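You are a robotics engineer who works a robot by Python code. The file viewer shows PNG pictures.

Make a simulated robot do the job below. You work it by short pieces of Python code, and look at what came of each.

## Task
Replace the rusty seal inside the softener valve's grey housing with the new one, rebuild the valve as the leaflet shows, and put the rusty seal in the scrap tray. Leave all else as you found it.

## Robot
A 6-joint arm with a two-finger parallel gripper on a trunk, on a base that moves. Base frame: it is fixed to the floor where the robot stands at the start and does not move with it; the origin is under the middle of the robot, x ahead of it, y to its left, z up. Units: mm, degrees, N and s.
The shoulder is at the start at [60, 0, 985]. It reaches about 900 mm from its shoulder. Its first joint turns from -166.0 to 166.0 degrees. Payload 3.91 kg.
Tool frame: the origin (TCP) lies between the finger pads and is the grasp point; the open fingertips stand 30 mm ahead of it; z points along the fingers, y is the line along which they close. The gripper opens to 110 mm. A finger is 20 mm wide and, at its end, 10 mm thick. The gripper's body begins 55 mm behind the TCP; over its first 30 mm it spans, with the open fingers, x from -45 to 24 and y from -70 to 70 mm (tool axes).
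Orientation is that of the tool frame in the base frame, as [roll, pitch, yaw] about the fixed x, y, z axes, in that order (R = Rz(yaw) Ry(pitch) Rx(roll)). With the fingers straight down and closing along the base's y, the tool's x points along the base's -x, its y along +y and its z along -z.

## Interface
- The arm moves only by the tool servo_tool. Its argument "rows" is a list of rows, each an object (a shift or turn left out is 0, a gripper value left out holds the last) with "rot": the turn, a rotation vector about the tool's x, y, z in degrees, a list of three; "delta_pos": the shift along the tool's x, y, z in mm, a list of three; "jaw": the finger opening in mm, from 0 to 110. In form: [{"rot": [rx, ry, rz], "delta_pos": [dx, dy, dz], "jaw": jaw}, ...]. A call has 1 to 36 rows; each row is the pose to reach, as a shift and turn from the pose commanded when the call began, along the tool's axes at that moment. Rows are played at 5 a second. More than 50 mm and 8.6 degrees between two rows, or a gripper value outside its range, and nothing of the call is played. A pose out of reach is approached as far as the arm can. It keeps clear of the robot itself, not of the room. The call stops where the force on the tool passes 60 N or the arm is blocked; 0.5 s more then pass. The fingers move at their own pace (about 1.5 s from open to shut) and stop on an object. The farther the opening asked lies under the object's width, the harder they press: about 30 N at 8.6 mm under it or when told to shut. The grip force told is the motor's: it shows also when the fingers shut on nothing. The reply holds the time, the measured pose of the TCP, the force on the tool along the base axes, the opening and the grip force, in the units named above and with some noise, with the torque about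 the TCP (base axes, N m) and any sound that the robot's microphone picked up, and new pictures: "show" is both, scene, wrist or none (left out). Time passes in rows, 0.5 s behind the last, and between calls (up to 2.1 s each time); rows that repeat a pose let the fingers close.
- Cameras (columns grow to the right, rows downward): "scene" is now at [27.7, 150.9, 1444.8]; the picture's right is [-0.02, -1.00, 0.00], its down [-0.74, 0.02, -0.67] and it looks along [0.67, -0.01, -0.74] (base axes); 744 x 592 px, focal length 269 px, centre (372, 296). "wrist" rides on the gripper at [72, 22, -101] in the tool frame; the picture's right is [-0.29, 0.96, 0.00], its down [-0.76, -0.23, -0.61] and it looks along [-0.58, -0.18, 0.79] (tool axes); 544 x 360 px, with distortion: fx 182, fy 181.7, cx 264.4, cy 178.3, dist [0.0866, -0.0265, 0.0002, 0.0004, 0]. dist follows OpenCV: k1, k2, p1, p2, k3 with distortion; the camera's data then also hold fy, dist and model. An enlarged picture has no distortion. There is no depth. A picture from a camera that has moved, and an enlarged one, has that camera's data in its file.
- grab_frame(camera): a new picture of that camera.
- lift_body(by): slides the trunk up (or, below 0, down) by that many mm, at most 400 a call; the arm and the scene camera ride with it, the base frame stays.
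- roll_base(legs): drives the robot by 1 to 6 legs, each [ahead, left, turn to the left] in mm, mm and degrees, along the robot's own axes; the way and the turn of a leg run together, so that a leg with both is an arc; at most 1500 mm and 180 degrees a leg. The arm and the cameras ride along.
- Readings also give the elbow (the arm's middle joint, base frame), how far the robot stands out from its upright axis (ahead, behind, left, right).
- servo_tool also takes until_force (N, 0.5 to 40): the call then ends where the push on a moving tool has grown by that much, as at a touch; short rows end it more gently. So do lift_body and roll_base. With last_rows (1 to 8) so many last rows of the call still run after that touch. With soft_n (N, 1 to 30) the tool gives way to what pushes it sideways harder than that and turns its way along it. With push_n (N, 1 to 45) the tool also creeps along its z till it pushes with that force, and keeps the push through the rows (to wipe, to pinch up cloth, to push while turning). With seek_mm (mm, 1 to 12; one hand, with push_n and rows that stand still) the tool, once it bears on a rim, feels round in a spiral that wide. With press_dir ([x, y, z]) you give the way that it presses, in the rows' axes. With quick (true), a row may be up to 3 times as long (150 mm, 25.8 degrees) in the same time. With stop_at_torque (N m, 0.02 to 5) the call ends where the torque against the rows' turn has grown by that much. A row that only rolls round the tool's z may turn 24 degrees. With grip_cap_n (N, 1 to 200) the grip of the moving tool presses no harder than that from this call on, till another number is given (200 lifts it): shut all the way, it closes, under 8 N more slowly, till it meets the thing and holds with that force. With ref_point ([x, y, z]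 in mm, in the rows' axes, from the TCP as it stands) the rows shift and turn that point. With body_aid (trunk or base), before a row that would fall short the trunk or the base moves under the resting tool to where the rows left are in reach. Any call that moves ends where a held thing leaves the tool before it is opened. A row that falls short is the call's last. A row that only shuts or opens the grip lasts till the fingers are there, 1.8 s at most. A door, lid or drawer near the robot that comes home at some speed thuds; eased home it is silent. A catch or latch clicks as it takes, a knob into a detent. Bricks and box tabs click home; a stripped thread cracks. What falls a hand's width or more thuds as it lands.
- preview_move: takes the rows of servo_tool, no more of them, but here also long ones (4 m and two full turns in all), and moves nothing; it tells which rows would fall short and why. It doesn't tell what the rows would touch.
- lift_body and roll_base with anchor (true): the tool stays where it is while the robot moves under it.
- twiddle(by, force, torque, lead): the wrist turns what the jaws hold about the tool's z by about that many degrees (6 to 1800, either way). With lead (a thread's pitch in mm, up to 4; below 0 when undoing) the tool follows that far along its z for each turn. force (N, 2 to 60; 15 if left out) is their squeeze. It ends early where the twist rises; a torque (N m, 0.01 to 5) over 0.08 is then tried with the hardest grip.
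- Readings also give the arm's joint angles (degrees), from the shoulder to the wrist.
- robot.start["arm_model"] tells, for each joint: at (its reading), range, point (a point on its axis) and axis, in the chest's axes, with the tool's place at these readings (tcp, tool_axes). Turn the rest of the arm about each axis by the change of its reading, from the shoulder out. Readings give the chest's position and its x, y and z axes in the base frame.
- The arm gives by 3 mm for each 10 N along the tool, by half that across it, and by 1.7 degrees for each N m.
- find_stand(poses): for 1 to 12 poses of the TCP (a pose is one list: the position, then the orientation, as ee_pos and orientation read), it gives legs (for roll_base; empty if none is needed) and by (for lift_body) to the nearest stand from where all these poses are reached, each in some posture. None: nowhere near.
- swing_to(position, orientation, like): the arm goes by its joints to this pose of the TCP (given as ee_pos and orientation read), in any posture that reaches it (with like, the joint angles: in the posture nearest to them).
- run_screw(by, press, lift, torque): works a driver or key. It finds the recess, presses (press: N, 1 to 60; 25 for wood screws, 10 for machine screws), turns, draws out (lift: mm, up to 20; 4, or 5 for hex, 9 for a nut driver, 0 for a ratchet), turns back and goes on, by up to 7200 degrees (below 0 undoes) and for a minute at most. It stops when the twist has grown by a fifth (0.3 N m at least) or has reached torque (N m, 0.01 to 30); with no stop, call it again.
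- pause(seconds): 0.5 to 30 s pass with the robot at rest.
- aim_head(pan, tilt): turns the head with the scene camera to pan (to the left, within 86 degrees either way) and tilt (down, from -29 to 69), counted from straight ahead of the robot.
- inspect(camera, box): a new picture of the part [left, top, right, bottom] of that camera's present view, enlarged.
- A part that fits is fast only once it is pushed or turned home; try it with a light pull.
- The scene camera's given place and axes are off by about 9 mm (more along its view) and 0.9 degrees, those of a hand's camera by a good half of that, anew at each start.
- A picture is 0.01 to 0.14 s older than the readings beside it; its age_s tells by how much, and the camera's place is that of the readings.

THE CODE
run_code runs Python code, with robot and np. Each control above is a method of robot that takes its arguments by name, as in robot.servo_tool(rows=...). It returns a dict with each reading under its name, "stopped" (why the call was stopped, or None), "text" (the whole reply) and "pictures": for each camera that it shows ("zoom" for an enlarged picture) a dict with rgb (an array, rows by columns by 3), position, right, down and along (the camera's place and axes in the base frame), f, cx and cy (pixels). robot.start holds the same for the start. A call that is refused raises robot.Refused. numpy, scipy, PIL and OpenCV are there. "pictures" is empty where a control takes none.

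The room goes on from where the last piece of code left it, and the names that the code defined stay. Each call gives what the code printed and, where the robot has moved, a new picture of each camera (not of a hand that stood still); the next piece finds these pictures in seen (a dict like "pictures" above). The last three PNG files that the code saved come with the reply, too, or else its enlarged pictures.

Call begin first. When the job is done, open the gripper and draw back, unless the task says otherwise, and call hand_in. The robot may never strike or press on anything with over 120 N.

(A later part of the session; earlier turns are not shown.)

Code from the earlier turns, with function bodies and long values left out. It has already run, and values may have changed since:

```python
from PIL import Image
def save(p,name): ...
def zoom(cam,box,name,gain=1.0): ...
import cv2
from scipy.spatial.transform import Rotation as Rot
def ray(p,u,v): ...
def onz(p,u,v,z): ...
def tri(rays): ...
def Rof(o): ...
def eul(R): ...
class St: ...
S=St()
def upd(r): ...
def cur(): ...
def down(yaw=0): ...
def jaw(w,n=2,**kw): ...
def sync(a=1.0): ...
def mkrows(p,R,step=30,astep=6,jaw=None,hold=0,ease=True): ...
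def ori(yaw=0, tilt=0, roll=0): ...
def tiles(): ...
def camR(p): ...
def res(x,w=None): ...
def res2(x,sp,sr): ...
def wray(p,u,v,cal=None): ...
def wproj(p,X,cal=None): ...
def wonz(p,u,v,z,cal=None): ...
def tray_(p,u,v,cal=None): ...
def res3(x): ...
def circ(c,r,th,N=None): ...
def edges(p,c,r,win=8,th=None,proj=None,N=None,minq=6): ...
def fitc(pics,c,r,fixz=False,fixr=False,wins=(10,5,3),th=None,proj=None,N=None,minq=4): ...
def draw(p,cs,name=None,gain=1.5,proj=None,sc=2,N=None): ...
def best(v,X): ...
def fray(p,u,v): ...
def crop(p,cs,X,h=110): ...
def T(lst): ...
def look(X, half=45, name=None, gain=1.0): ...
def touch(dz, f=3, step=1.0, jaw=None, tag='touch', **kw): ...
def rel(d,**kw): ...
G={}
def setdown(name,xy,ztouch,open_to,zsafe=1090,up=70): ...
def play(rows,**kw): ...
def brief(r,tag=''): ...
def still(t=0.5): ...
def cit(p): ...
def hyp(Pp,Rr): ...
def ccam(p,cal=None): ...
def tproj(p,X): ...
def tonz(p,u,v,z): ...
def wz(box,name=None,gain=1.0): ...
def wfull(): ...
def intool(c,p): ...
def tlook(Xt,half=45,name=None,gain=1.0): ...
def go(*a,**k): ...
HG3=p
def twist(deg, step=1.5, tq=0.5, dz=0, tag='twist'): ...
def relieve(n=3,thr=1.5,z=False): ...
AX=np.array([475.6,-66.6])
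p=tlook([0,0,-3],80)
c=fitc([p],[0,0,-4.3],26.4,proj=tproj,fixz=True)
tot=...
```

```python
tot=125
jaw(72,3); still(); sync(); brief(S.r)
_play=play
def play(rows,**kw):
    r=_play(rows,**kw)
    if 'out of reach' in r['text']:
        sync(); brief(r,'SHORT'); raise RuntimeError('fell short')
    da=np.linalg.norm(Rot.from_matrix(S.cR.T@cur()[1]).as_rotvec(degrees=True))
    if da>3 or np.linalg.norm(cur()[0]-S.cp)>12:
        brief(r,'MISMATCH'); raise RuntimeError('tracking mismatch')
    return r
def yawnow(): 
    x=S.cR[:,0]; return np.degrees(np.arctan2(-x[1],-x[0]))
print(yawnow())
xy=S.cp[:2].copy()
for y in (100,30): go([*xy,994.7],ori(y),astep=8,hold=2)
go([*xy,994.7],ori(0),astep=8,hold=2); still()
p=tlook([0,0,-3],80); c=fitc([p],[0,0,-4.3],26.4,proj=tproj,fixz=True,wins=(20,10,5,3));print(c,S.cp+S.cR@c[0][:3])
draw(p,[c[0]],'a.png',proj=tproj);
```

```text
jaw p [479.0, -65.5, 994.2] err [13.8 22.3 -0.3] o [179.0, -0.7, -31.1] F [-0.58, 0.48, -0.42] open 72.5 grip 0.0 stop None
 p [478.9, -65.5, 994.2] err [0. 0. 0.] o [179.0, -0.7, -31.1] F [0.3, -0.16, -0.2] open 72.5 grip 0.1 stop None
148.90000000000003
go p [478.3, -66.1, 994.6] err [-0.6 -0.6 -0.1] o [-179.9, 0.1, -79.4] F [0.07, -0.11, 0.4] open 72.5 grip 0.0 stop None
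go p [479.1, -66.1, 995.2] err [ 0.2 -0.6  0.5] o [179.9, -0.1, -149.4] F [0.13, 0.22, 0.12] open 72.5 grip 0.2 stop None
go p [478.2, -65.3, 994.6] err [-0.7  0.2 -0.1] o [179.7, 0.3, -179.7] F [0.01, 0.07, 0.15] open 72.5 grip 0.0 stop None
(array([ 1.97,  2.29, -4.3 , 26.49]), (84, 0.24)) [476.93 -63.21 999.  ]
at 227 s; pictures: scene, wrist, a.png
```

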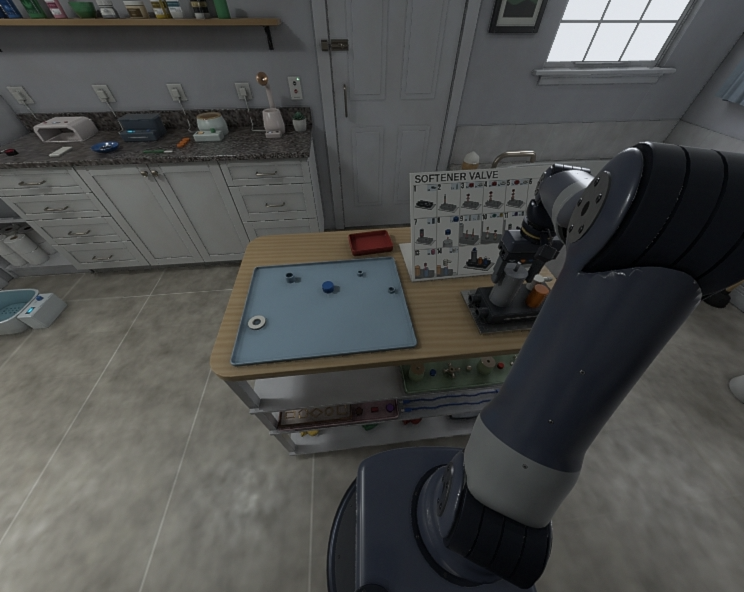

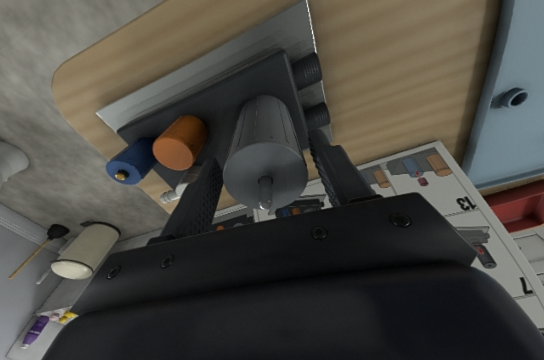

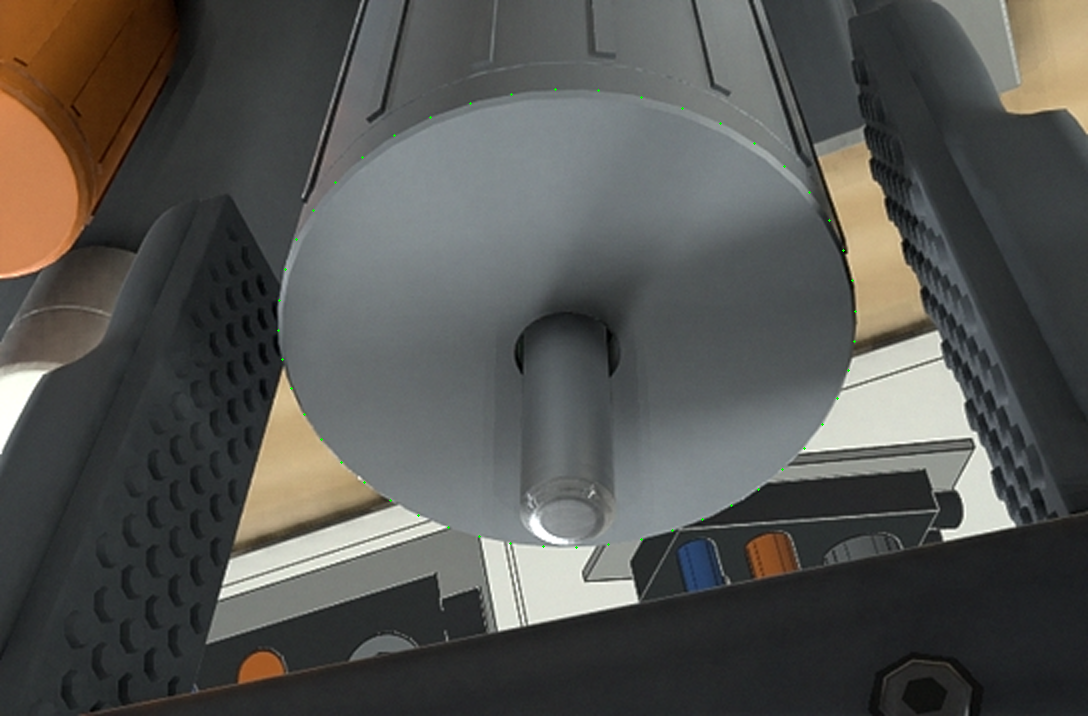

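```python
AX=np.array([477.0,-63.2])
RES=[]
def logres():
    p,R=cur(); RES.append(np.r_[p-S.cp,Rot.from_matrix(R@S.cR.T).as_rotvec(degrees=True)])
for y in (-30,-60,-90,-120):
    go([*AX,994.7],ori(y),astep=8,hold=2,quiet=True); still(); logres()
    p=tlook([0,0,-3],80); c=fitc([p],[0,0,-4.3],26.4,proj=tproj,fixz=True);print(y,c,S.cp+S.cR@c[0][:3],RES[-1])
```

```text
-30 (array([ 0.34,  0.78, -4.3 , 26.6 ]), (77, 0.29)) [477.09 -62.35 999.  ] [-0.5  -1.4  -0.4   0.12 -0.19  0.8 ]
-60 (array([ 0.49,  0.85, -4.3 , 26.3 ]), (73, 0.31)) [477.49 -62.35 999.  ] [-0.4  -1.3  -0.2   0.09  0.05  0.8 ]
-90 (array([ 1.48,  1.26, -4.3 , 26.1 ]), (80, 0.41)) [478.26 -61.72 999.  ] [-0.9 -0.8  0.2  0.3 -0.2  0.8]
-120 (array([ 1.67,  0.82, -4.3 , 26.5 ]), (68, 0.29)) [478.54 -62.16 999.  ] [-0.4  -0.7  -0.3   0.09 -0.05  0.6 ]
at 236 s; pictures: scene, wrist, 393_zoom.png, 397_zoom.png, 401_zoom.png
```

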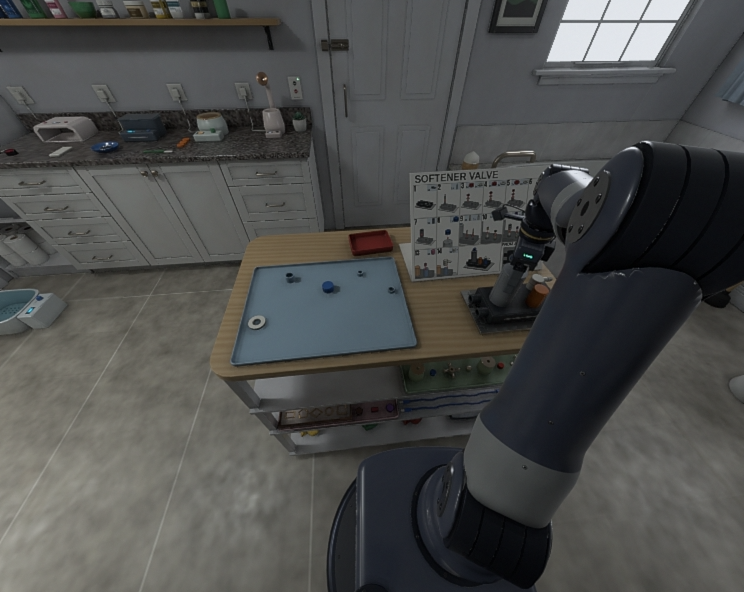

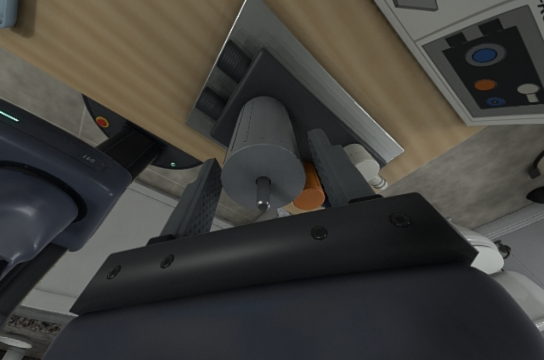

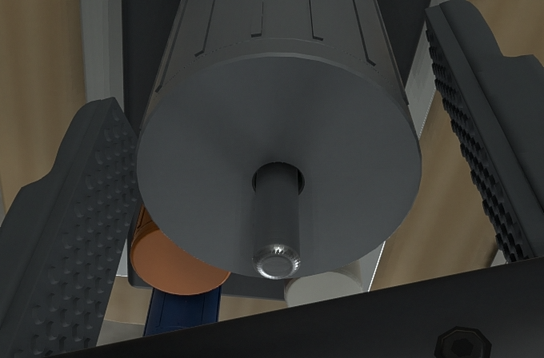

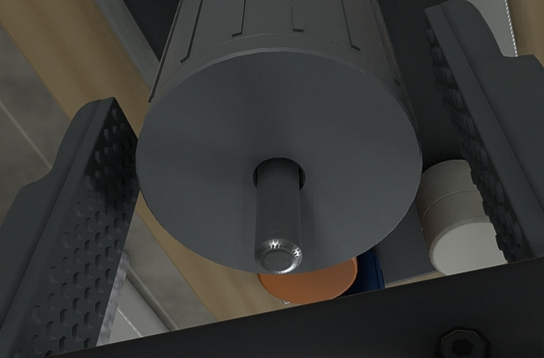

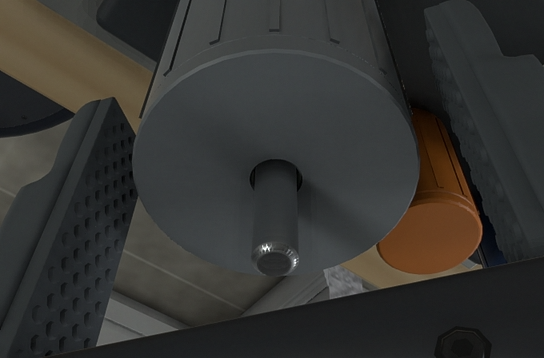

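```python
AX=np.array([478.0,-62.9])
S.cR=Rot.from_rotvec([0.1,0,0.6],degrees=True).as_matrix()@S.cR
go([*AX,994.7],ori(-120),hold=2)
jaw(0,4); relieve()
def pulltest(f=6):
    z=S.cp[2]; r=touch(6,f=f,step=1)
    return r
for d in (35,30,30,30,30,30,30):
    r=twist(d,step=3,tq=0.3,dz=d/120); tot+=d
    if r['stopped']: break
    if np.linalg.norm(r['wrist_force'][:2])>4: relieve(2)
    r=pulltest(); print(tot)
    if not r['stopped']: break
zb=zoom('scene',[455,255,555,335],'b.png',1.6)
```

```text
go p [476.8, -63.5, 994.1] err [-1.2 -0.6 -0.6] o [-179.8, -0.1, 60.2] F [0.2, -0.27, -0.17] open 72.5 grip 0.1 stop None
jaw p [476.3, -63.3, 994.1] err [-1.7 -0.4 -0.6] o [-179.7, -0.1, 60.2] F [0.28, 0.17, -0.07] open 54.5 grip 30.0 stop None
relieved p [476.3, -63.3, 994.1] err [-1.7 -0.4 -0.6] o [-179.7, -0.1, 60.2] F [0.8, 0.55, -0.16] open 54.5 grip 29.5 stop None
twist p [476.1, -63.2, 994.4] err [-1.9 -0.3 -0.6] o [-179.8, 0.0, 95.2] F [-0.2, -0.6, 0.7] open 54.5 grip 29.6 stop None
  torque [0.0, -0.04, -0.06]
touch p [476.1, -63.2, 994.4] err [-1.9 -0.3  0. ] o [-179.8, 0.0, 95.2] F [-0.3, 0.6, -0.3] open 54.5 grip 30.1 stop stopped in row 4: (force)
160
twist p [475.8, -63.3, 994.6] err [-2.2 -0.4 -0. ] o [-179.8, -0.1, 125.2] F [0.9, 0.9, 0.1] open 54.5 grip 30.3 stop None
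  torque [0.0, -0.04, -0.02]
touch p [475.8, -63.3, 994.6] err [-2.2 -0.4  0. ] o [-179.8, -0.1, 125.2] F [0.7, -0.2, -0.2] open 54.5 grip 30.0 stop stopped in row 4: (force)
190
twist p [476.2, -63.8, 994.1] err [-1.8 -0.9 -0.8] o [-180.0, -0.1, 154.9] F [1.7, 0.4, 1.5] open 54.5 grip 30.0 stop None
  torque [-0.32, -0.04, -0.04]
touch p [476.2, -63.8, 994.1] err [-1.8 -0.9  0. ] o [-179.9, -0.1, 154.9] F [0.2, 0.7, 0.0] open 54.5 grip 30.4 stop stopped in row 4: (force)
220
twist p [476.2, -64.1, 994.3] err [-1.8 -1.2 -0.1] o [-179.9, -0.1, -174.8] F [-2.0, 1.2, -0.3] open 54.5 grip 29.6 stop None
  torque [-0.34, -0.05, -0.08]
touch p [476.1, -64.0, 994.3] err [-1.9 -1.1  0. ] o [-179.8, -0.1, -174.8] F [0.4, 0.8, -0.1] open 54.5 grip 30.2 stop stopped in row 5: (force)
250
twist p [476.2, -64.3, 994.5] err [-1.8 -1.4 -0. ] o [-179.9, 0.0, -145.1] F [0.5, 1.3, -0.1] open 54.5 grip 29.7 stop None
  torque [-0.3, -0.02, -0.04]
touch p [476.2, -64.2, 994.6] err [-1.8 -1.3  0. ] o [-179.8, 0.0, -145.0] F [0.5, 0.5, -0.8] open 54.5 grip 30.2 stop stopped in row 5: (force)
280
twist p [477.2, -63.9, 996.0] err [-0.8 -1.   1.1] o [-179.8, 0.1, -114.9] F [1.4, -3.5, 1.3] open 54.5 grip 29.7 stop None
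  torque [0.02, 0.0, -0.02]
touch p [477.2, -63.9, 996.0] err [-0.8 -1.   0. ] o [-179.9, 0.1, -114.9] F [1.0, -0.1, -1.6] open 54.5 grip 29.9 stop stopped in row 4: (force)
310
twist p [477.4, -63.9, 996.3] err [-0.6 -1.   0. ] o [-179.9, 0.0, -85.1] F [1.4, -0.1, -1.2] open 54.5 grip 29.9 stop None
  torque [0.0, -0.05, -0.04]
touch p [477.4, -63.9, 996.3] err [-0.6 -1.   0. ] o [-179.9, 0.0, -85.0] F [1.3, -0.8, -1.6] open 54.5 grip 29.8 stop stopped in row 5: (force)
340
at 266 s; pictures: scene, wrist, b.png
```

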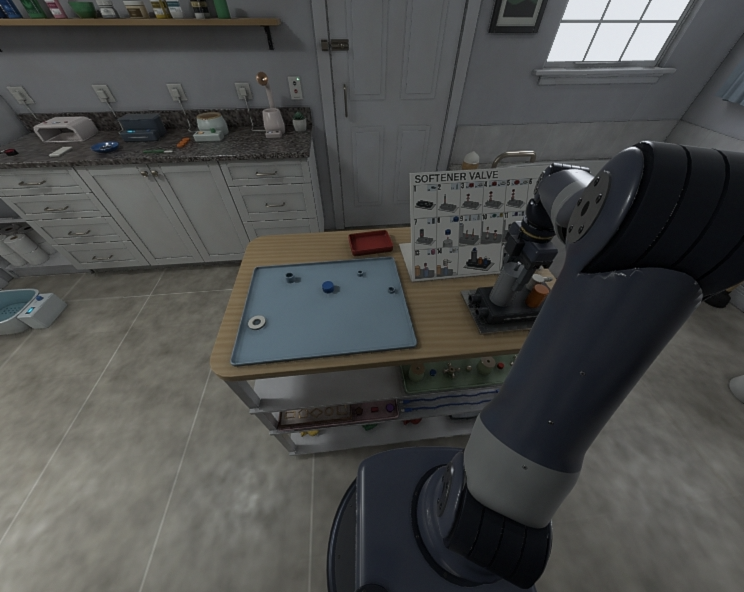

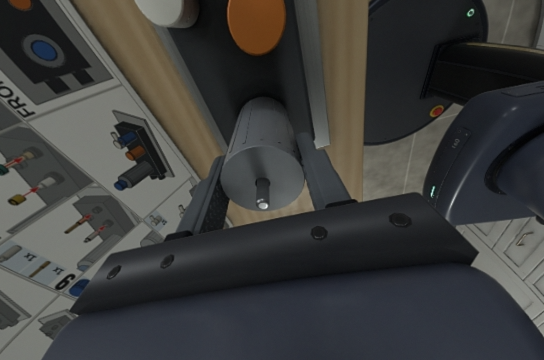

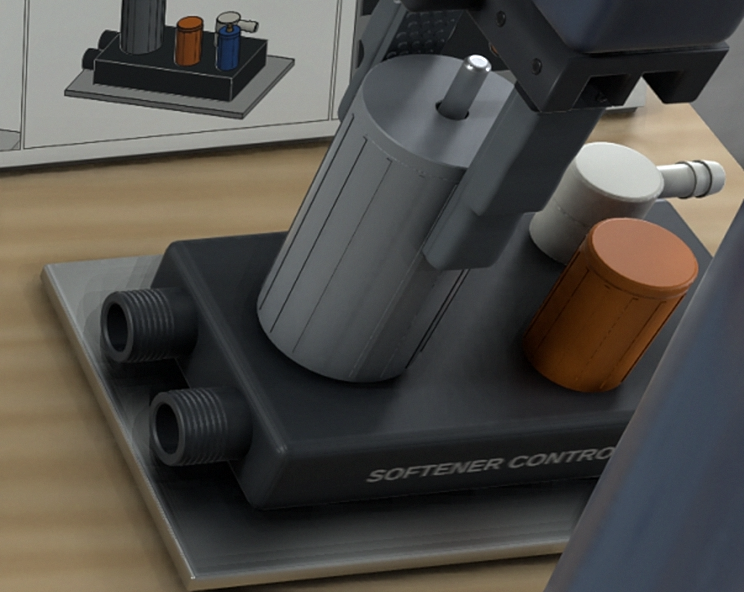

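```python
def regrip(y1,w=70):
    jaw(w,3); y0=yawnow(); z=S.cp[2]
    n=int(np.ceil(abs(y1-y0)/85))
    for k in range(n): go([*AX,z],ori(y0+(y1-y0)*(k+1)/n),astep=8,hold=1,quiet=True)
    still(); jaw(0,4); relieve(2)
free=False
r=twist(30,step=3,tq=0.3,dz=.25); tot+=30
r=pulltest(); print(tot); free=not r['stopped']
if not free:
    regrip(-120)
    for d in (30,)*8:
        r=twist(d,step=3,tq=0.3,dz=d/120); tot+=d
        if r['stopped']: break
        if np.linalg.norm(r['wrist_force'][:2])>4: relieve(2)
        r=pulltest(); print(tot)
        if not r['stopped']: free=True; break
print(free,yawnow())
zb=zoom('scene',[455,255,555,335],'b.png',1.6)
```

```text
twist p [477.6, -63.8, 996.5] err [-0.4 -0.9 -0. ] o [-179.9, 0.1, -55.1] F [1.5, -2.2, -1.1] open 54.5 grip 29.9 stop None
  torque [0.01, -0.01, -0.05]
touch p [477.6, -63.9, 996.5] err [-0.4 -1.   0. ] o [-179.9, 0.1, -55.0] F [0.7, 0.8, -2.2] open 54.5 grip 29.3 stop stopped in row 4: (force)
370
jaw p [477.6, -64.2, 997.0] err [-0.4 -1.3  0.5] o [-179.9, 0.1, -55.0] F [0.07, 0.03, -0.39] open 70.5 grip 0.0 stop None
jaw p [477.9, -63.2, 996.7] err [-0.1 -0.3  0.2] o [-180.0, 0.1, 60.1] F [1.04, -0.48, 1.07] open 54.2 grip 30.0 stop None
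relieved p [477.9, -63.2, 996.7] err [-0.6 -0.2  0.2] o [-180.0, 0.1, 60.1] F [1.75, -0.04, 1.62] open 54.2 grip 29.6 stop None
twist p [477.8, -63.5, 996.5] err [-0.7 -0.5 -0.2] o [-180.0, 0.0, 89.7] F [2.1, -0.4, 2.8] open 54.2 grip 30.4 stop None
  torque [0.01, -0.04, -0.05]
touch p [477.9, -63.5, 996.6] err [-0.6 -0.5  0. ] o [-180.0, -0.1, 89.8] F [1.1, 0.3, 0.6] open 54.2 grip 29.9 stop stopped in row 4: (force)
400
twist p [477.8, -63.5, 996.8] err [-0.7 -0.5 -0.1] o [180.0, 0.0, 119.9] F [0.0, -0.8, 0.4] open 54.2 grip 29.4 stop None
  torque [0.0, -0.02, -0.07]
touch p [477.8, -63.5, 996.8] err [-0.7 -0.5  0. ] o [-179.9, 0.0, 120.0] F [0.3, 0.2, 0.8] open 54.2 grip 30.1 stop stopped in row 5: (force)
430
twist p [478.4, -64.2, 997.8] err [-0.1 -1.2  0.8] o [180.0, 0.1, 150.0] F [0.3, 0.2, 0.1] open 54.2 grip 29.5 stop None
  torque [0.0, -0.03, -0.05]
touch p [478.4, -64.2, 997.8] err [-0.1 -1.2  0. ] o [180.0, 0.0, 150.0] F [1.4, -1.0, -0.3] open 54.2 grip 29.3 stop stopped in row 4: (force)
460
twist p [478.4, -64.3, 998.0] err [-0.1 -1.2 -0. ] o [180.0, 0.1, -179.9] F [1.2, -0.2, 1.5] open 54.2 grip 30.0 stop None
  torque [0.0, 0.01, -0.03]
touch p [478.4, -64.3, 998.0] err [-0.1 -1.2  0. ] o [180.0, 0.0, -179.9] F [1.0, 0.4, -2.1] open 54.2 grip 30.3 stop stopped in row 5: (force)
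490
twist p [478.4, -64.3, 998.3] err [-0.1 -1.2  0. ] o [179.9, 0.0, -150.1] F [1.0, 0.8, -0.8] open 54.2 grip 29.5 stop None
  torque [-0.01, -0.03, -0.03]
touch p [478.4, -64.4, 998.3] err [-0.1 -1.4  0. ] o [179.9, 0.0, -150.1] F [0.4, 1.4, -1.9] open 54.2 grip 29.6 stop stopped in row 4: (force)
520
twist p [477.2, -63.9, 997.8] err [-1.3 -0.9 -0.8] o [-179.9, -0.1, -120.1] F [1.9, -1.2, 2.4] open 54.2 grip 30.4 stop None
  torque [-0.02, -0.04, -0.04]
touch p [477.2, -63.9, 997.8] err [-1.3 -0.9  0. ] o [-179.9, -0.1, -120.1] F [0.7, -0.4, -1.8] open 54.2 grip 29.5 stop stopped in row 4: (force)
550
twist p [477.3, -63.9, 998.1] err [-1.2 -0.9  0.1] o [-180.0, 0.0, -89.9] F [1.0, 0.3, -1.6] open 54.2 grip 30.1 stop None
  torque [-0.01, -0.02, -0.06]
touch p [477.3, -63.9, 998.1] err [-1.2 -0.9  0. ] o [-180.0, 0.0, -89.9] F [0.4, 0.5, -1.4] open 54.2 grip 30.0 stop stopped in row 5: (force)
580
twist p [477.3, -63.9, 998.3] err [-1.2 -0.9 -0.1] o [-180.0, 0.0, -60.2] F [1.3, -0.3, 1.8] open 54.2 grip 30.1 stop None
  torque [0.0, -0.02, -0.04]
touch p [477.3, -63.9, 998.3] err [-1.2 -0.9  0. ] o [-180.0, 0.0, -60.2] F [0.3, 0.7, -1.1] open 54.2 grip 29.8 stop stopped in row 4: (force)
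610
False 119.99999999999991
at 313 s; pictures: scene, wrist, b.png
```

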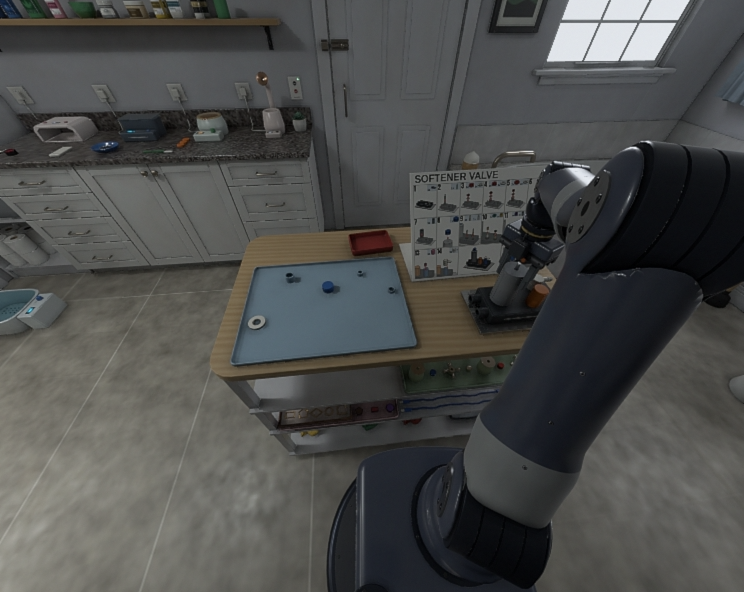

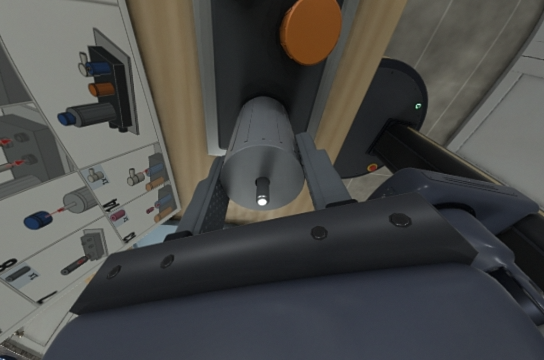

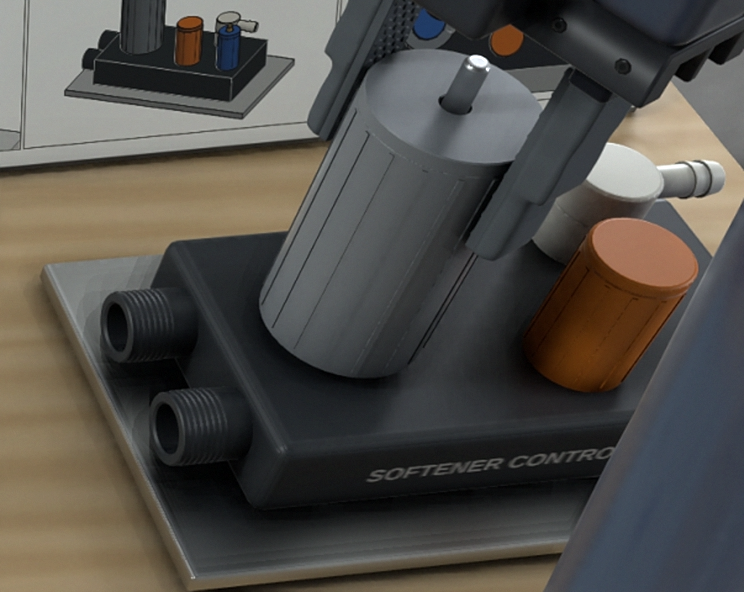

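```python
AX=np.array([478.4,-63.0])
def stroke():
    global tot
    regrip(-120)
    for d in (30,)*8:
        r=twist(d,step=3,tq=0.3,dz=d/120); tot+=d
        if r['stopped']: return None
        if np.linalg.norm(r['wrist_force'][:2])>4: relieve(2)
        r=pulltest(); print(tot)
        if not r['stopped']: return True
    return False
free=stroke()
print(free,yawnow())
zb=zoom('scene',[455,255,555,335],'b.png',1.6)
```

```text
jaw p [476.5, -63.6, 999.1] err [-2.  -0.6  0.8] o [-180.0, 0.1, -60.1] F [0.27, 0.26, -0.02] open 69.6 grip 0.1 stop None
jaw p [477.1, -64.3, 998.7] err [-1.3 -1.3  0.4] o [-179.9, 0.0, 60.4] F [0.36, -0.21, -0.04] open 54.4 grip 30.4 stop None
relieved p [477.1, -64.3, 998.7] err [-1.3 -1.3  0.4] o [-179.9, 0.0, 60.4] F [0.79, -0.35, 0.04] open 54.4 grip 29.7 stop None
twist p [477.7, -63.5, 1000.4] err [-0.7 -0.5  1.9] o [-179.9, 0.0, 90.0] F [0.7, -0.9, 0.6] open 54.4 grip 29.8 stop None
  torque [0.0, -0.04, -0.07]
touch p [477.7, -63.5, 1000.4] err [-0.7 -0.5  0. ] o [-179.9, 0.0, 90.0] F [1.1, -1.0, -0.2] open 54.4 grip 30.0 stop stopped in row 5: (force)
640
twist p [477.7, -63.5, 1000.6] err [-0.7 -0.5 -0. ] o [-179.9, 0.0, 120.1] F [1.3, 0.9, 0.6] open 54.4 grip 30.3 stop None
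  torque [-0.02, -0.03, -0.05]
touch p [477.7, -63.5, 1000.6] err [-0.7 -0.5  0. ] o [-179.9, 0.0, 120.1] F [-0.1, 0.6, -0.2] open 54.4 grip 30.3 stop stopped in row 5: (force)
670
twist p [477.8, -63.5, 1000.9] err [-0.6 -0.5  0. ] o [-179.9, 0.1, 149.9] F [0.3, 0.0, -0.5] open 54.4 grip 30.0 stop None
  torque [-0.02, -0.01, -0.03]
touch p [477.8, -63.5, 1000.9] err [-0.6 -0.5  0. ] o [-179.9, 0.0, 150.1] F [0.6, 0.3, 1.0] open 54.4 grip 29.4 stop stopped in row 5: (force)
700
twist p [476.6, -63.7, 999.7] err [-1.8 -0.7 -1.4] o [-180.0, 0.0, 180.0] F [1.1, 1.1, -0.4] open 54.4 grip 30.2 stop None
  torque [-0.26, -0.03, -0.03]
touch p [476.6, -63.7, 999.7] err [-1.8 -0.7  0. ] o [-180.0, 0.0, 180.0] F [1.5, 0.9, -0.1] open 54.4 grip 29.9 stop stopped in row 4: (force)
730
twist p [476.6, -63.6, 1000.0] err [-1.8 -0.6  0. ] o [-179.9, 0.0, -149.8] F [0.5, 0.1, 0.3] open 54.4 grip 29.3 stop None
  torque [-0.03, -0.03, -0.06]
touch p [476.6, -63.6, 1000.0] err [-1.8 -0.6  0. ] o [-179.9, 0.0, -149.8] F [1.1, 0.1, 0.0] open 54.4 grip 30.3 stop stopped in row 5: (force)
760
twist p [476.5, -63.5, 1000.2] err [-1.9 -0.5 -0. ] o [180.0, -0.1, -120.0] F [2.5, 0.4, 1.5] open 54.4 grip 29.4 stop None
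  torque [0.03, -0.04, -0.04]
touch p [476.5, -63.5, 1000.2] err [-1.9 -0.5  0. ] o [180.0, -0.1, -120.0] F [0.2, 0.1, 0.2] open 54.4 grip 29.6 stop stopped in row 5: (force)
790
twist p [477.8, -63.3, 999.4] err [-0.6 -0.3 -1.1] o [-179.8, 0.0, -90.1] F [0.2, -0.4, -0.1] open 54.4 grip 29.5 stop None
  torque [-0.02, -0.02, -0.03]
touch p [477.8, -63.3, 999.4] err [-0.6 -0.3  0. ] o [-179.9, 0.0, -90.0] F [0.1, 0.6, -0.3] open 54.4 grip 29.8 stop stopped in row 4: (force)
820
twist p [477.7, -63.3, 999.6] err [-0.7 -0.3 -0. ] o [-180.0, 0.0, -60.2] F [1.6, 0.0, -1.0] open 54.4 grip 29.7 stop None
  torque [0.01, -0.03, -0.03]
touch p [477.7, -63.3, 999.7] err [-0.7 -0.3  0. ] o [-180.0, 0.0, -60.1] F [0.6, 1.0, -1.0] open 54.4 grip 29.9 stop stopped in row 5: (force)
850
False 119.99999999999991
at 355 s; pictures: scene, wrist, b.png
```

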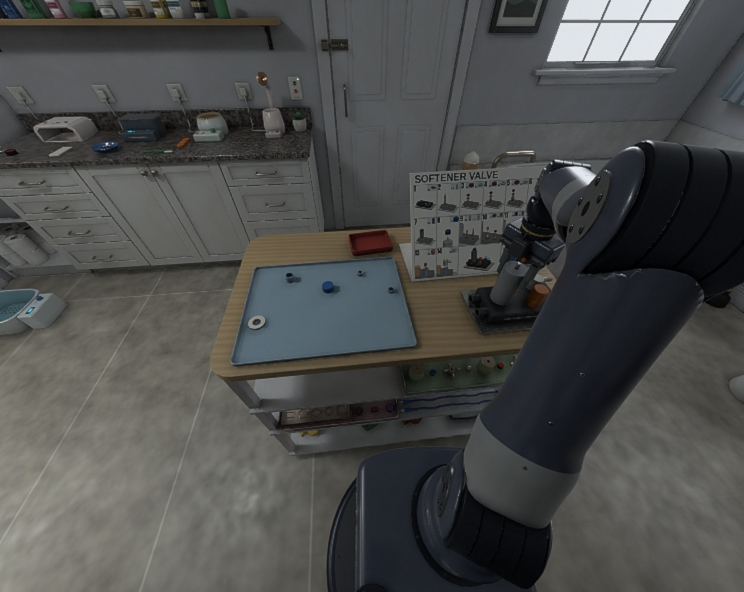

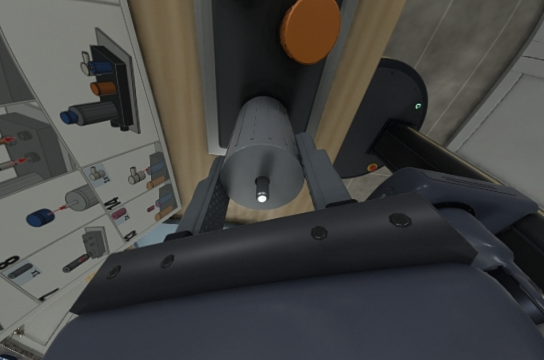

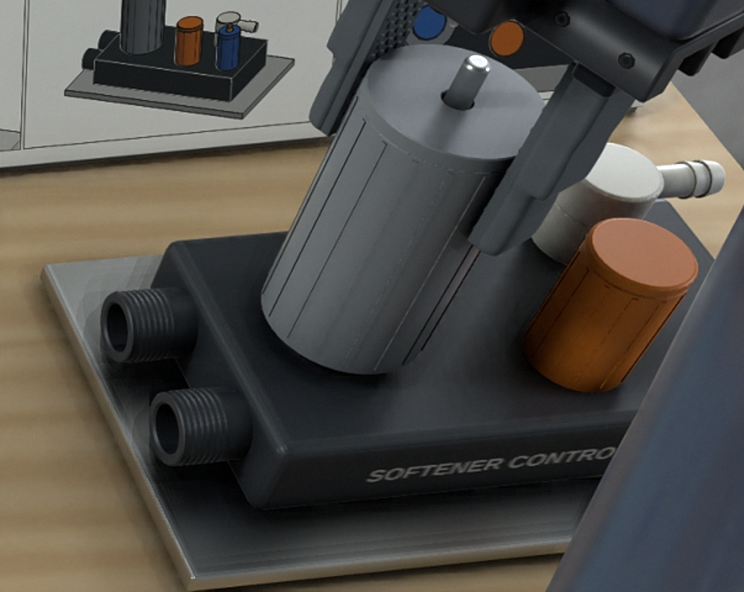

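```python
free=stroke()
print(free,yawnow())
zb=zoom('scene',[455,255,555,335],'b.png',1.6)
```

```text
jaw p [477.4, -62.9, 1001.9] err [-1.   0.1  2.2] o [-180.0, 0.0, -60.1] F [0.14, 0.04, -0.57] open 69.7 grip 0.1 stop None
jaw p [478.0, -63.4, 1000.9] err [-0.4 -0.4  1.2] o [179.9, -0.1, 59.9] F [1.05, -0.37, -0.18] open 54.0 grip 30.2 stop None
relieved p [478.0, -63.4, 1000.9] err [-0.4 -0.4  1.2] o [179.9, -0.1, 59.9] F [1.04, -0.48, 0.03] open 54.0 grip 29.8 stop None
twist p [477.9, -63.4, 1001.1] err [-0.5 -0.4  1.1] o [180.0, 0.0, 90.1] F [0.2, -0.1, -0.5] open 54.0 grip 29.8 stop None
  torque [0.01, -0.03, -0.03]
touch p [478.0, -63.4, 1001.1] err [-0.4 -0.4  0. ] o [180.0, 0.0, 90.1] F [0.1, 0.2, -0.4] open 54.0 grip 29.7 stop stopped in row 4: (force)
880
twist p [477.9, -63.4, 1001.4] err [-0.5 -0.4  0. ] o [180.0, -0.2, 119.7] F [-2.3, 0.6, 0.0] open 54.0 grip 29.5 stop None
  torque [0.0, -0.02, -0.04]
touch p [477.9, -63.4, 1001.4] err [-0.5 -0.4  0. ] o [180.0, -0.1, 119.8] F [0.8, -0.1, -0.2] open 54.0 grip 29.7 stop stopped in row 4: (force)
910
twist p [477.8, -63.5, 1001.6] err [-0.6 -0.5 -0. ] o [180.0, -0.1, 150.1] F [0.7, 0.4, -0.3] open 54.0 grip 30.6 stop None
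  torque [-0.01, -0.05, -0.07]
touch p [477.8, -63.5, 1001.6] err [-0.6 -0.5  0. ] o [180.0, -0.1, 150.1] F [1.1, -0.4, -0.4] open 54.0 grip 29.7 stop stopped in row 5: (force)
940
twist p [477.8, -63.6, 1001.9] err [-0.6 -0.6  0. ] o [-180.0, 0.0, 179.9] F [0.9, -0.1, 0.0] open 54.0 grip 30.5 stop None
  torque [0.01, -0.01, -0.04]
touch p [477.8, -63.6, 1001.9] err [-0.6 -0.6  0. ] o [-180.0, 0.0, 179.9] F [0.7, 0.0, 0.4] open 54.0 grip 30.1 stop stopped in row 5: (force)
970
twist p [477.7, -63.8, 1002.7] err [-0.7 -0.8  0.6] o [179.9, -0.2, -150.1] F [0.7, 0.0, -0.3] open 54.0 grip 29.7 stop None
  torque [0.01, -0.01, -0.04]
touch p [477.7, -63.8, 1002.7] err [-0.7 -0.8  0. ] o [-180.0, -0.1, -150.1] F [0.9, -0.4, -0.9] open 54.0 grip 29.8 stop stopped in row 4: (force)
1000
twist p [477.8, -63.9, 1002.9] err [-0.6 -0.9 -0.1] o [-179.9, 0.0, -120.0] F [-1.4, 0.8, 1.5] open 54.0 grip 29.6 stop None
  torque [-0.23, -0.04, 0.01]
touch p [477.8, -63.9, 1003.0] err [-0.6 -0.9  0. ] o [-179.9, 0.0, -120.0] F [0.6, -0.2, -1.1] open 54.0 grip 30.0 stop stopped in row 4: (force)
1030
twist p [477.8, -63.9, 1003.2] err [-0.6 -0.9 -0. ] o [-179.9, -0.2, -90.1] F [0.5, -1.8, -1.3] open 54.0 grip 29.9 stop None
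  torque [-0.36, -0.04, -0.02]
touch p [477.9, -63.9, 1003.2] err [-0.5 -0.9  0. ] o [-179.9, -0.1, -90.1] F [0.7, 0.2, -1.2] open 54.0 grip 30.1 stop stopped in row 4: (force)
1060
twist p [477.7, -64.0, 1001.7] err [-0.7 -1.  -1.8] o [-180.0, 0.0, -59.8] F [1.1, -0.1, 1.7] open 54.0 grip 30.1 stop None
  torque [-0.02, -0.06, -0.01]
touch p [477.7, -63.2, 1008.4] err [-0.7 -0.2 -1.1] o [180.0, 0.0, -59.8] F [-0.5, 0.2, -0.5] open 54.0 grip 29.4 stop None
1090
True 119.99999999999991
at 398 s; pictures: scene, wrist, b.png
```

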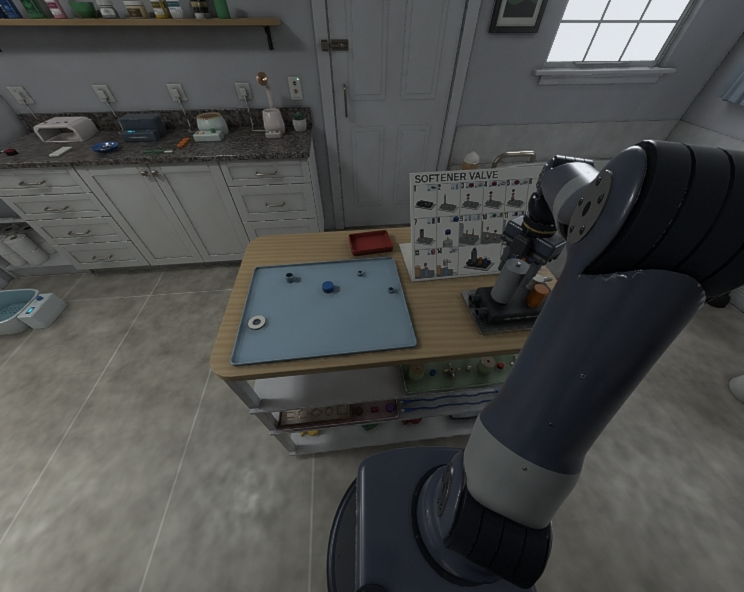

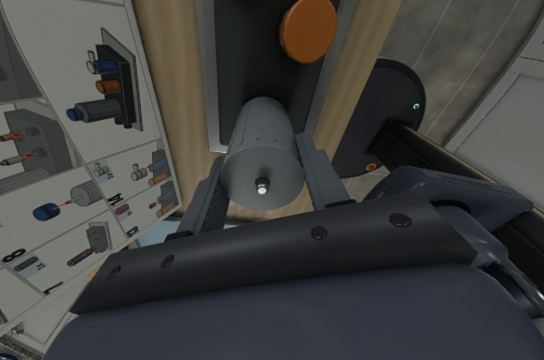

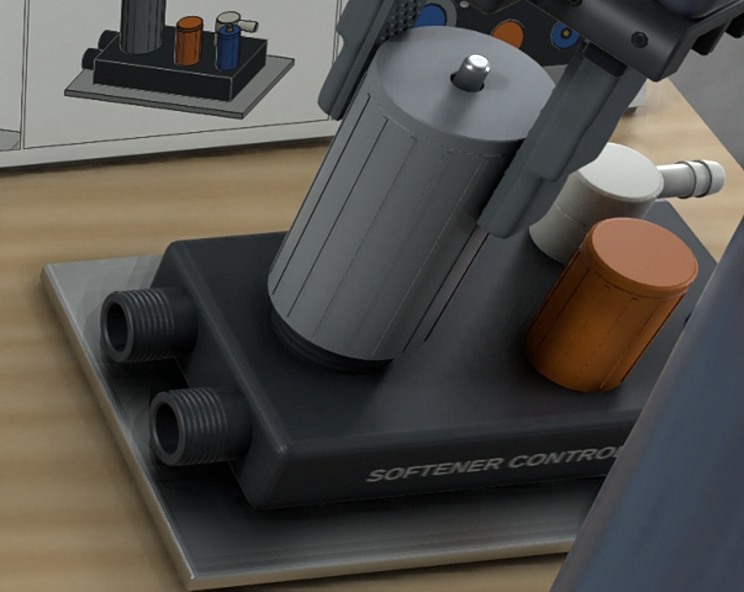

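```python
p=tlook([0,0,-3],80); HG4=p; c=fitc([p],[0,0,-4.3],26.4,proj=tproj,fixz=True);print(c, S.cp)
G['hfree']=(S.cp.copy(),120)
for dz in (30,45,50):
    r=touch(dz,f=6,step=3)
    if r['stopped']: break
zb=zoom('scene',[455,220,575,335],'b.png',1.6)
```

```text
(array([ 1.1 ,  0.11, -4.3 , 26.09]), (80, 0.38)) [ 478.4   -63.   1009.45]
touch p [478.1, -64.2, 1038.0] err [-0.3 -1.2 -1.5] o [180.0, -0.1, -59.8] F [-0.6, 0.8, -1.3] open 54.0 grip 29.6 stop None
touch p [479.0, -63.1, 1083.7] err [ 0.6 -0.1 -0.8] o [180.0, -0.1, -59.8] F [-0.3, 0.3, -0.8] open 54.0 grip 29.9 stop None
touch p [477.0, -64.9, 1132.9] err [-1.4 -1.9 -1.5] o [180.0, -0.1, -59.8] F [0.1, 0.1, -1.7] open 54.0 grip 30.1 stop None
at 408 s; pictures: scene, wrist, b.png
```

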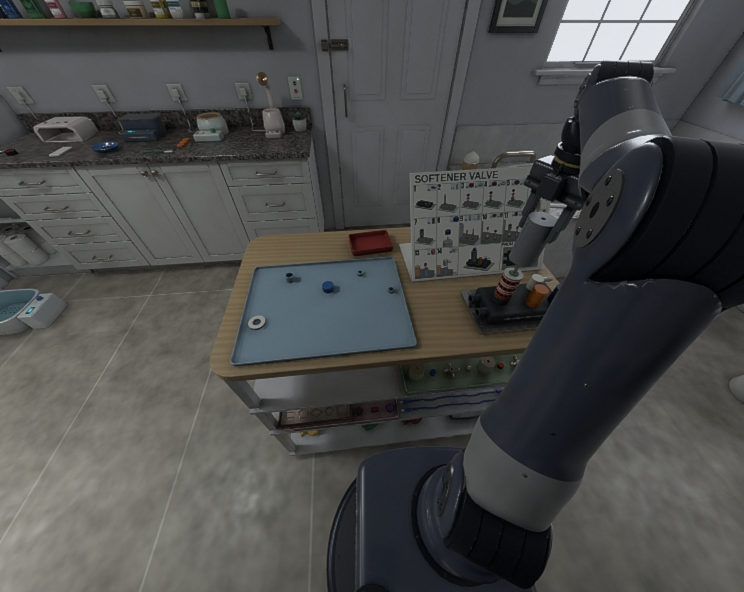

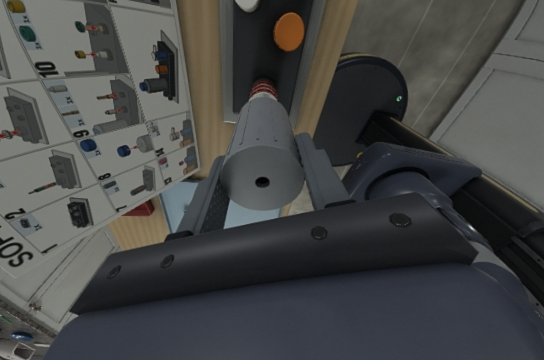

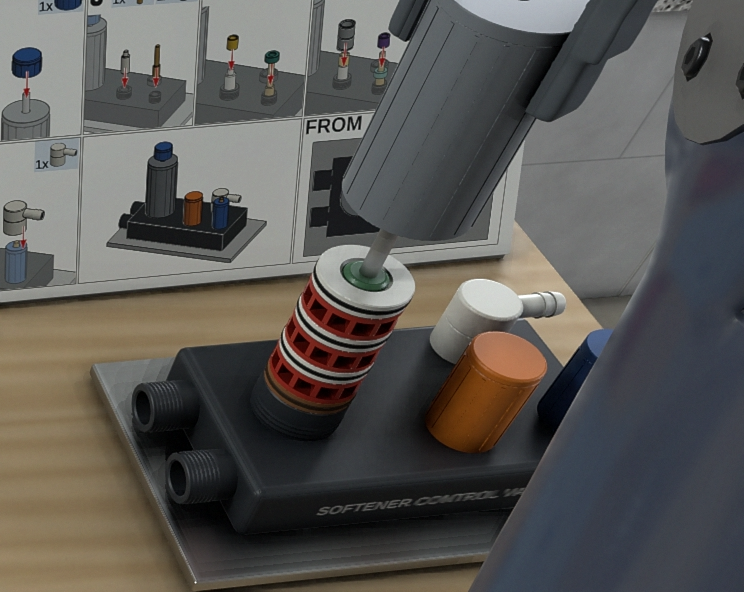

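```python
rel([0,0,18],step=10)
go([470,20,S.cp[2]],ori(70),astep=6,quiet=True); logres()
go([450,120,S.cp[2]],ori(0),astep=6,quiet=True); logres()
setdown('housing',(430,240),949.3,76,up=75)
```

```text
go p [477.3, -64.8, 1149.9] err [-1.1 -1.8 -2.5] o [179.9, 0.0, -59.9] F [-0.2, -1.0, -0.9] open 54.0 grip 29.5 stop None
go p [429.5, 239.6, 956.5] err [-0.5 -0.4 -0.8] o [179.7, -0.1, -179.7] F [0.0, 0.01, -1.02] open 54.0 grip 29.7 stop None
touch p [429.5, 240.0, 951.3] err [-0.5  0.   0. ] o [179.7, -0.2, -179.7] F [-0.7, 0.2, -0.9] open 54.0 grip 30.4 stop stopped in row 8: (force)
jaw p [429.5, 240.3, 951.3] err [-0.5  0.3  0. ] o [179.9, -0.2, 179.7] F [0.28, -0.06, -0.2] open 75.9 grip 0.1 stop None
go p [429.2, 238.7, 1026.5] err [-0.8 -1.3  0.2] o [179.9, -0.2, 179.7] F [0.4, -0.3, 0.4] open 75.9 grip 0.0 stop None
at 425 s; pictures: scene, wrist
```

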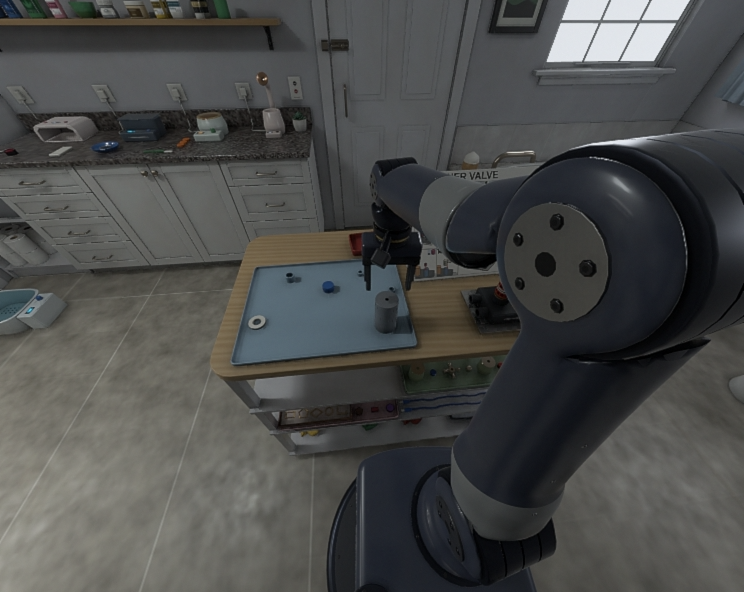

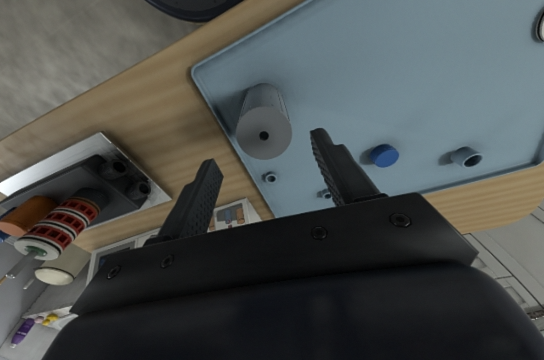

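```python
go([430,200,1090],ori(0),quiet=True); logres()
go([410,-63,1090],ori(0,20),quiet=True); logres()
go([405,-63,1005],ori(0,42),hold=2); still(); logres()
sv=[look([*AX,965],85,'a.png',1.5)]
sv.append(look([*AX,935],42,'b.png',1.5))
sv.append(look([*AX,995],50,'c.png',1.5))
print(np.array(RES))
```

```text
go p [404.2, -64.0, 1003.0] err [-0.8 -1.  -2. ] o [179.3, 42.0, 179.7] F [0.59, -0.12, -0.21] open 75.9 grip 0.0 stop None
[[-0.5  -1.4  -0.4   0.12 -0.19  0.8 ]
 [-0.4  -1.3  -0.2   0.09  0.05  0.8 ]
 [-0.9  -0.8   0.2   0.3  -0.2   0.8 ]
 [-0.4  -0.7  -0.3   0.09 -0.05  0.6 ]
 [-0.5  -0.7  -0.15  0.44  0.05  0.3 ]
 [ 0.3  -0.4   0.15  0.3   0.2   0.2 ]
 [-2.   -0.2   0.1   0.1   0.2  -0.3 ]
 [-1.9  -3.3   0.3   0.19 -0.1  -0.13]
 [-0.7  -0.9  -1.8   0.52 -0.    0.27]]
at 431 s; pictures: scene, wrist, a.png, b.png, c.png
```

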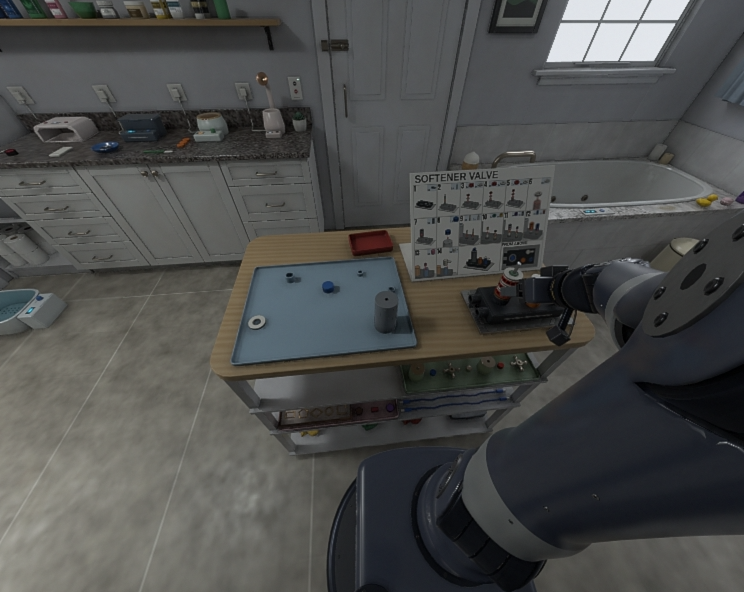

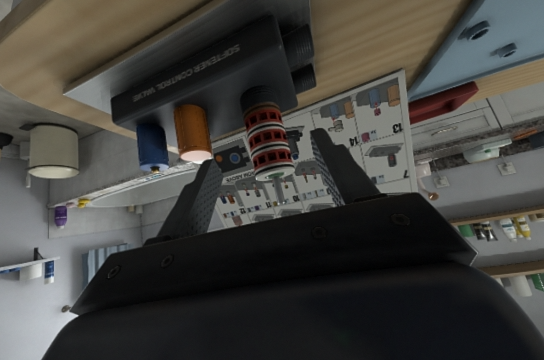

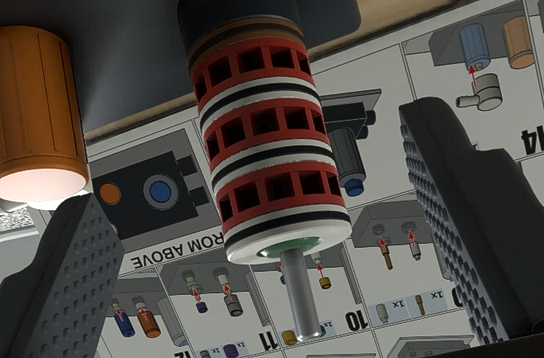

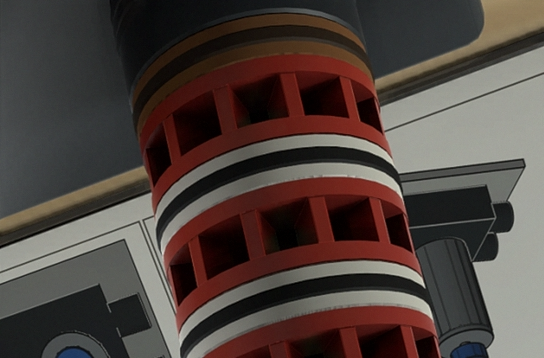

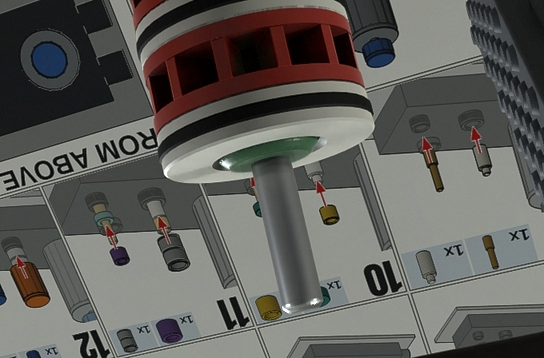

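```python
S.cR=Rot.from_rotvec([0.22,0,0.1],degrees=True).as_matrix()@S.cR
def profile(p,ax,r,z0,z1,w=6):
    # unrolled strip of the near side
    o,_=ccam(p); a0=np.arctan2(o[1]-ax[1],o[0]-ax[0])
    zs=np.arange(z1,z0,-0.125); th=a0+np.linspace(-1.2,1.2,240)
    X=np.stack([ax[0]+r*np.cos(th)[None]+0*zs[:,None],ax[1]+r*np.sin(th)[None]+0*zs[:,None],zs[:,None]+0*th[None]],-1)
    uv=wproj(p,X).astype(np.float32)
    im=np.clip(cv2.remap(p['rgb'],uv[...,0],uv[...,1],cv2.INTER_LINEAR)*1.8,0,255).astype(np.uint8)
    im=np.ascontiguousarray(np.pad(im,((0,0),(60,0),(0,0))))
    for z in range(int(z0)+1,int(z1)+1):
        y=int(round((z1-z)*8)); cv2.line(im,(50 if z%5 else 40,y),(62,y),(255,255,255),1)
        if z%5==0: cv2.putText(im,str(z),(0,y+4),0,0.42,(255,255,0),1)
    return im
Image.fromarray(np.hstack([profile(p,AX,21.2,895,1000) for p in sv])).save('a.png')
print(wproj(sv[2],[[*AX,z] for z in (1015,1020,1025)]))
```

```text
[[299.99 284.27]
 [305.76 310.24]
 [311.6  336.48]]
at 431 s; pictures: a.png
```

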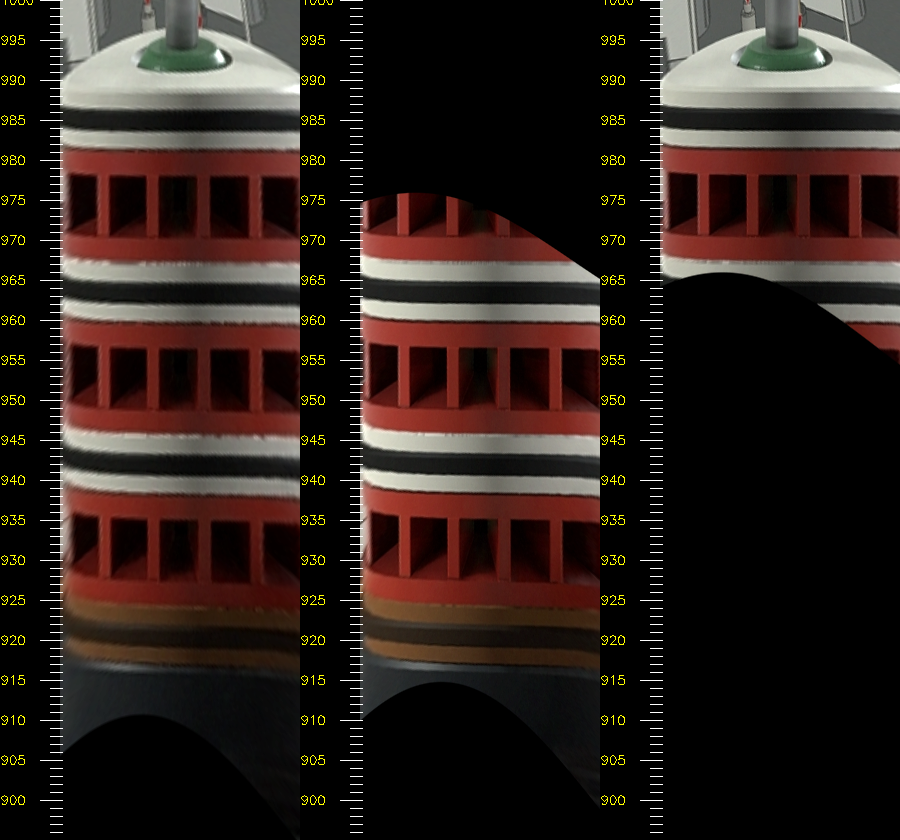

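```python
go([420,-63,1075],ori(0,15),quiet=True)
go([*AX,1075],ori(0),quiet=True); logres()
go([*AX,1028],ori(0),hold=2,until_force=6); still(); logres()
p=tlook([0,0,39],46)
zt=S.cp[2]-988.3
co=fitc([p],[0,0,zt],21.2,proj=tproj,fixz=True,wins=(14,8,4,3)); ci=fitc([p],[0,0,zt-.7],11.6,proj=tproj,fixz=True,wins=(8,4,3)); print(co,ci)
cs=fitc([p],[0,0,S.cp[2]-1018.5],3.8,proj=tproj,fixz=True,wins=(10,5,3)); print(cs)
draw(p,[co[0],ci[0],cs[0]],'a.png',proj=tproj,gain=1.2);
```

```text
go p [478.4, -63.9, 1025.7] err [ 0.  -0.9 -2.3] o [-179.7, 0.0, 179.8] F [0.1, -0.18, -0.16] open 75.9 grip 0.1 stop None
(array([ 0.48, -0.1 , 39.7 , 21.25]), (84, 0.85)) (array([ 0.21, -0.24, 39.  , 11.51]), (79, 0.24))
(array([ 0.  , -0.57,  9.5 ,  3.83]), (75, 0.38))
at 437 s; pictures: scene, wrist, a.png
```

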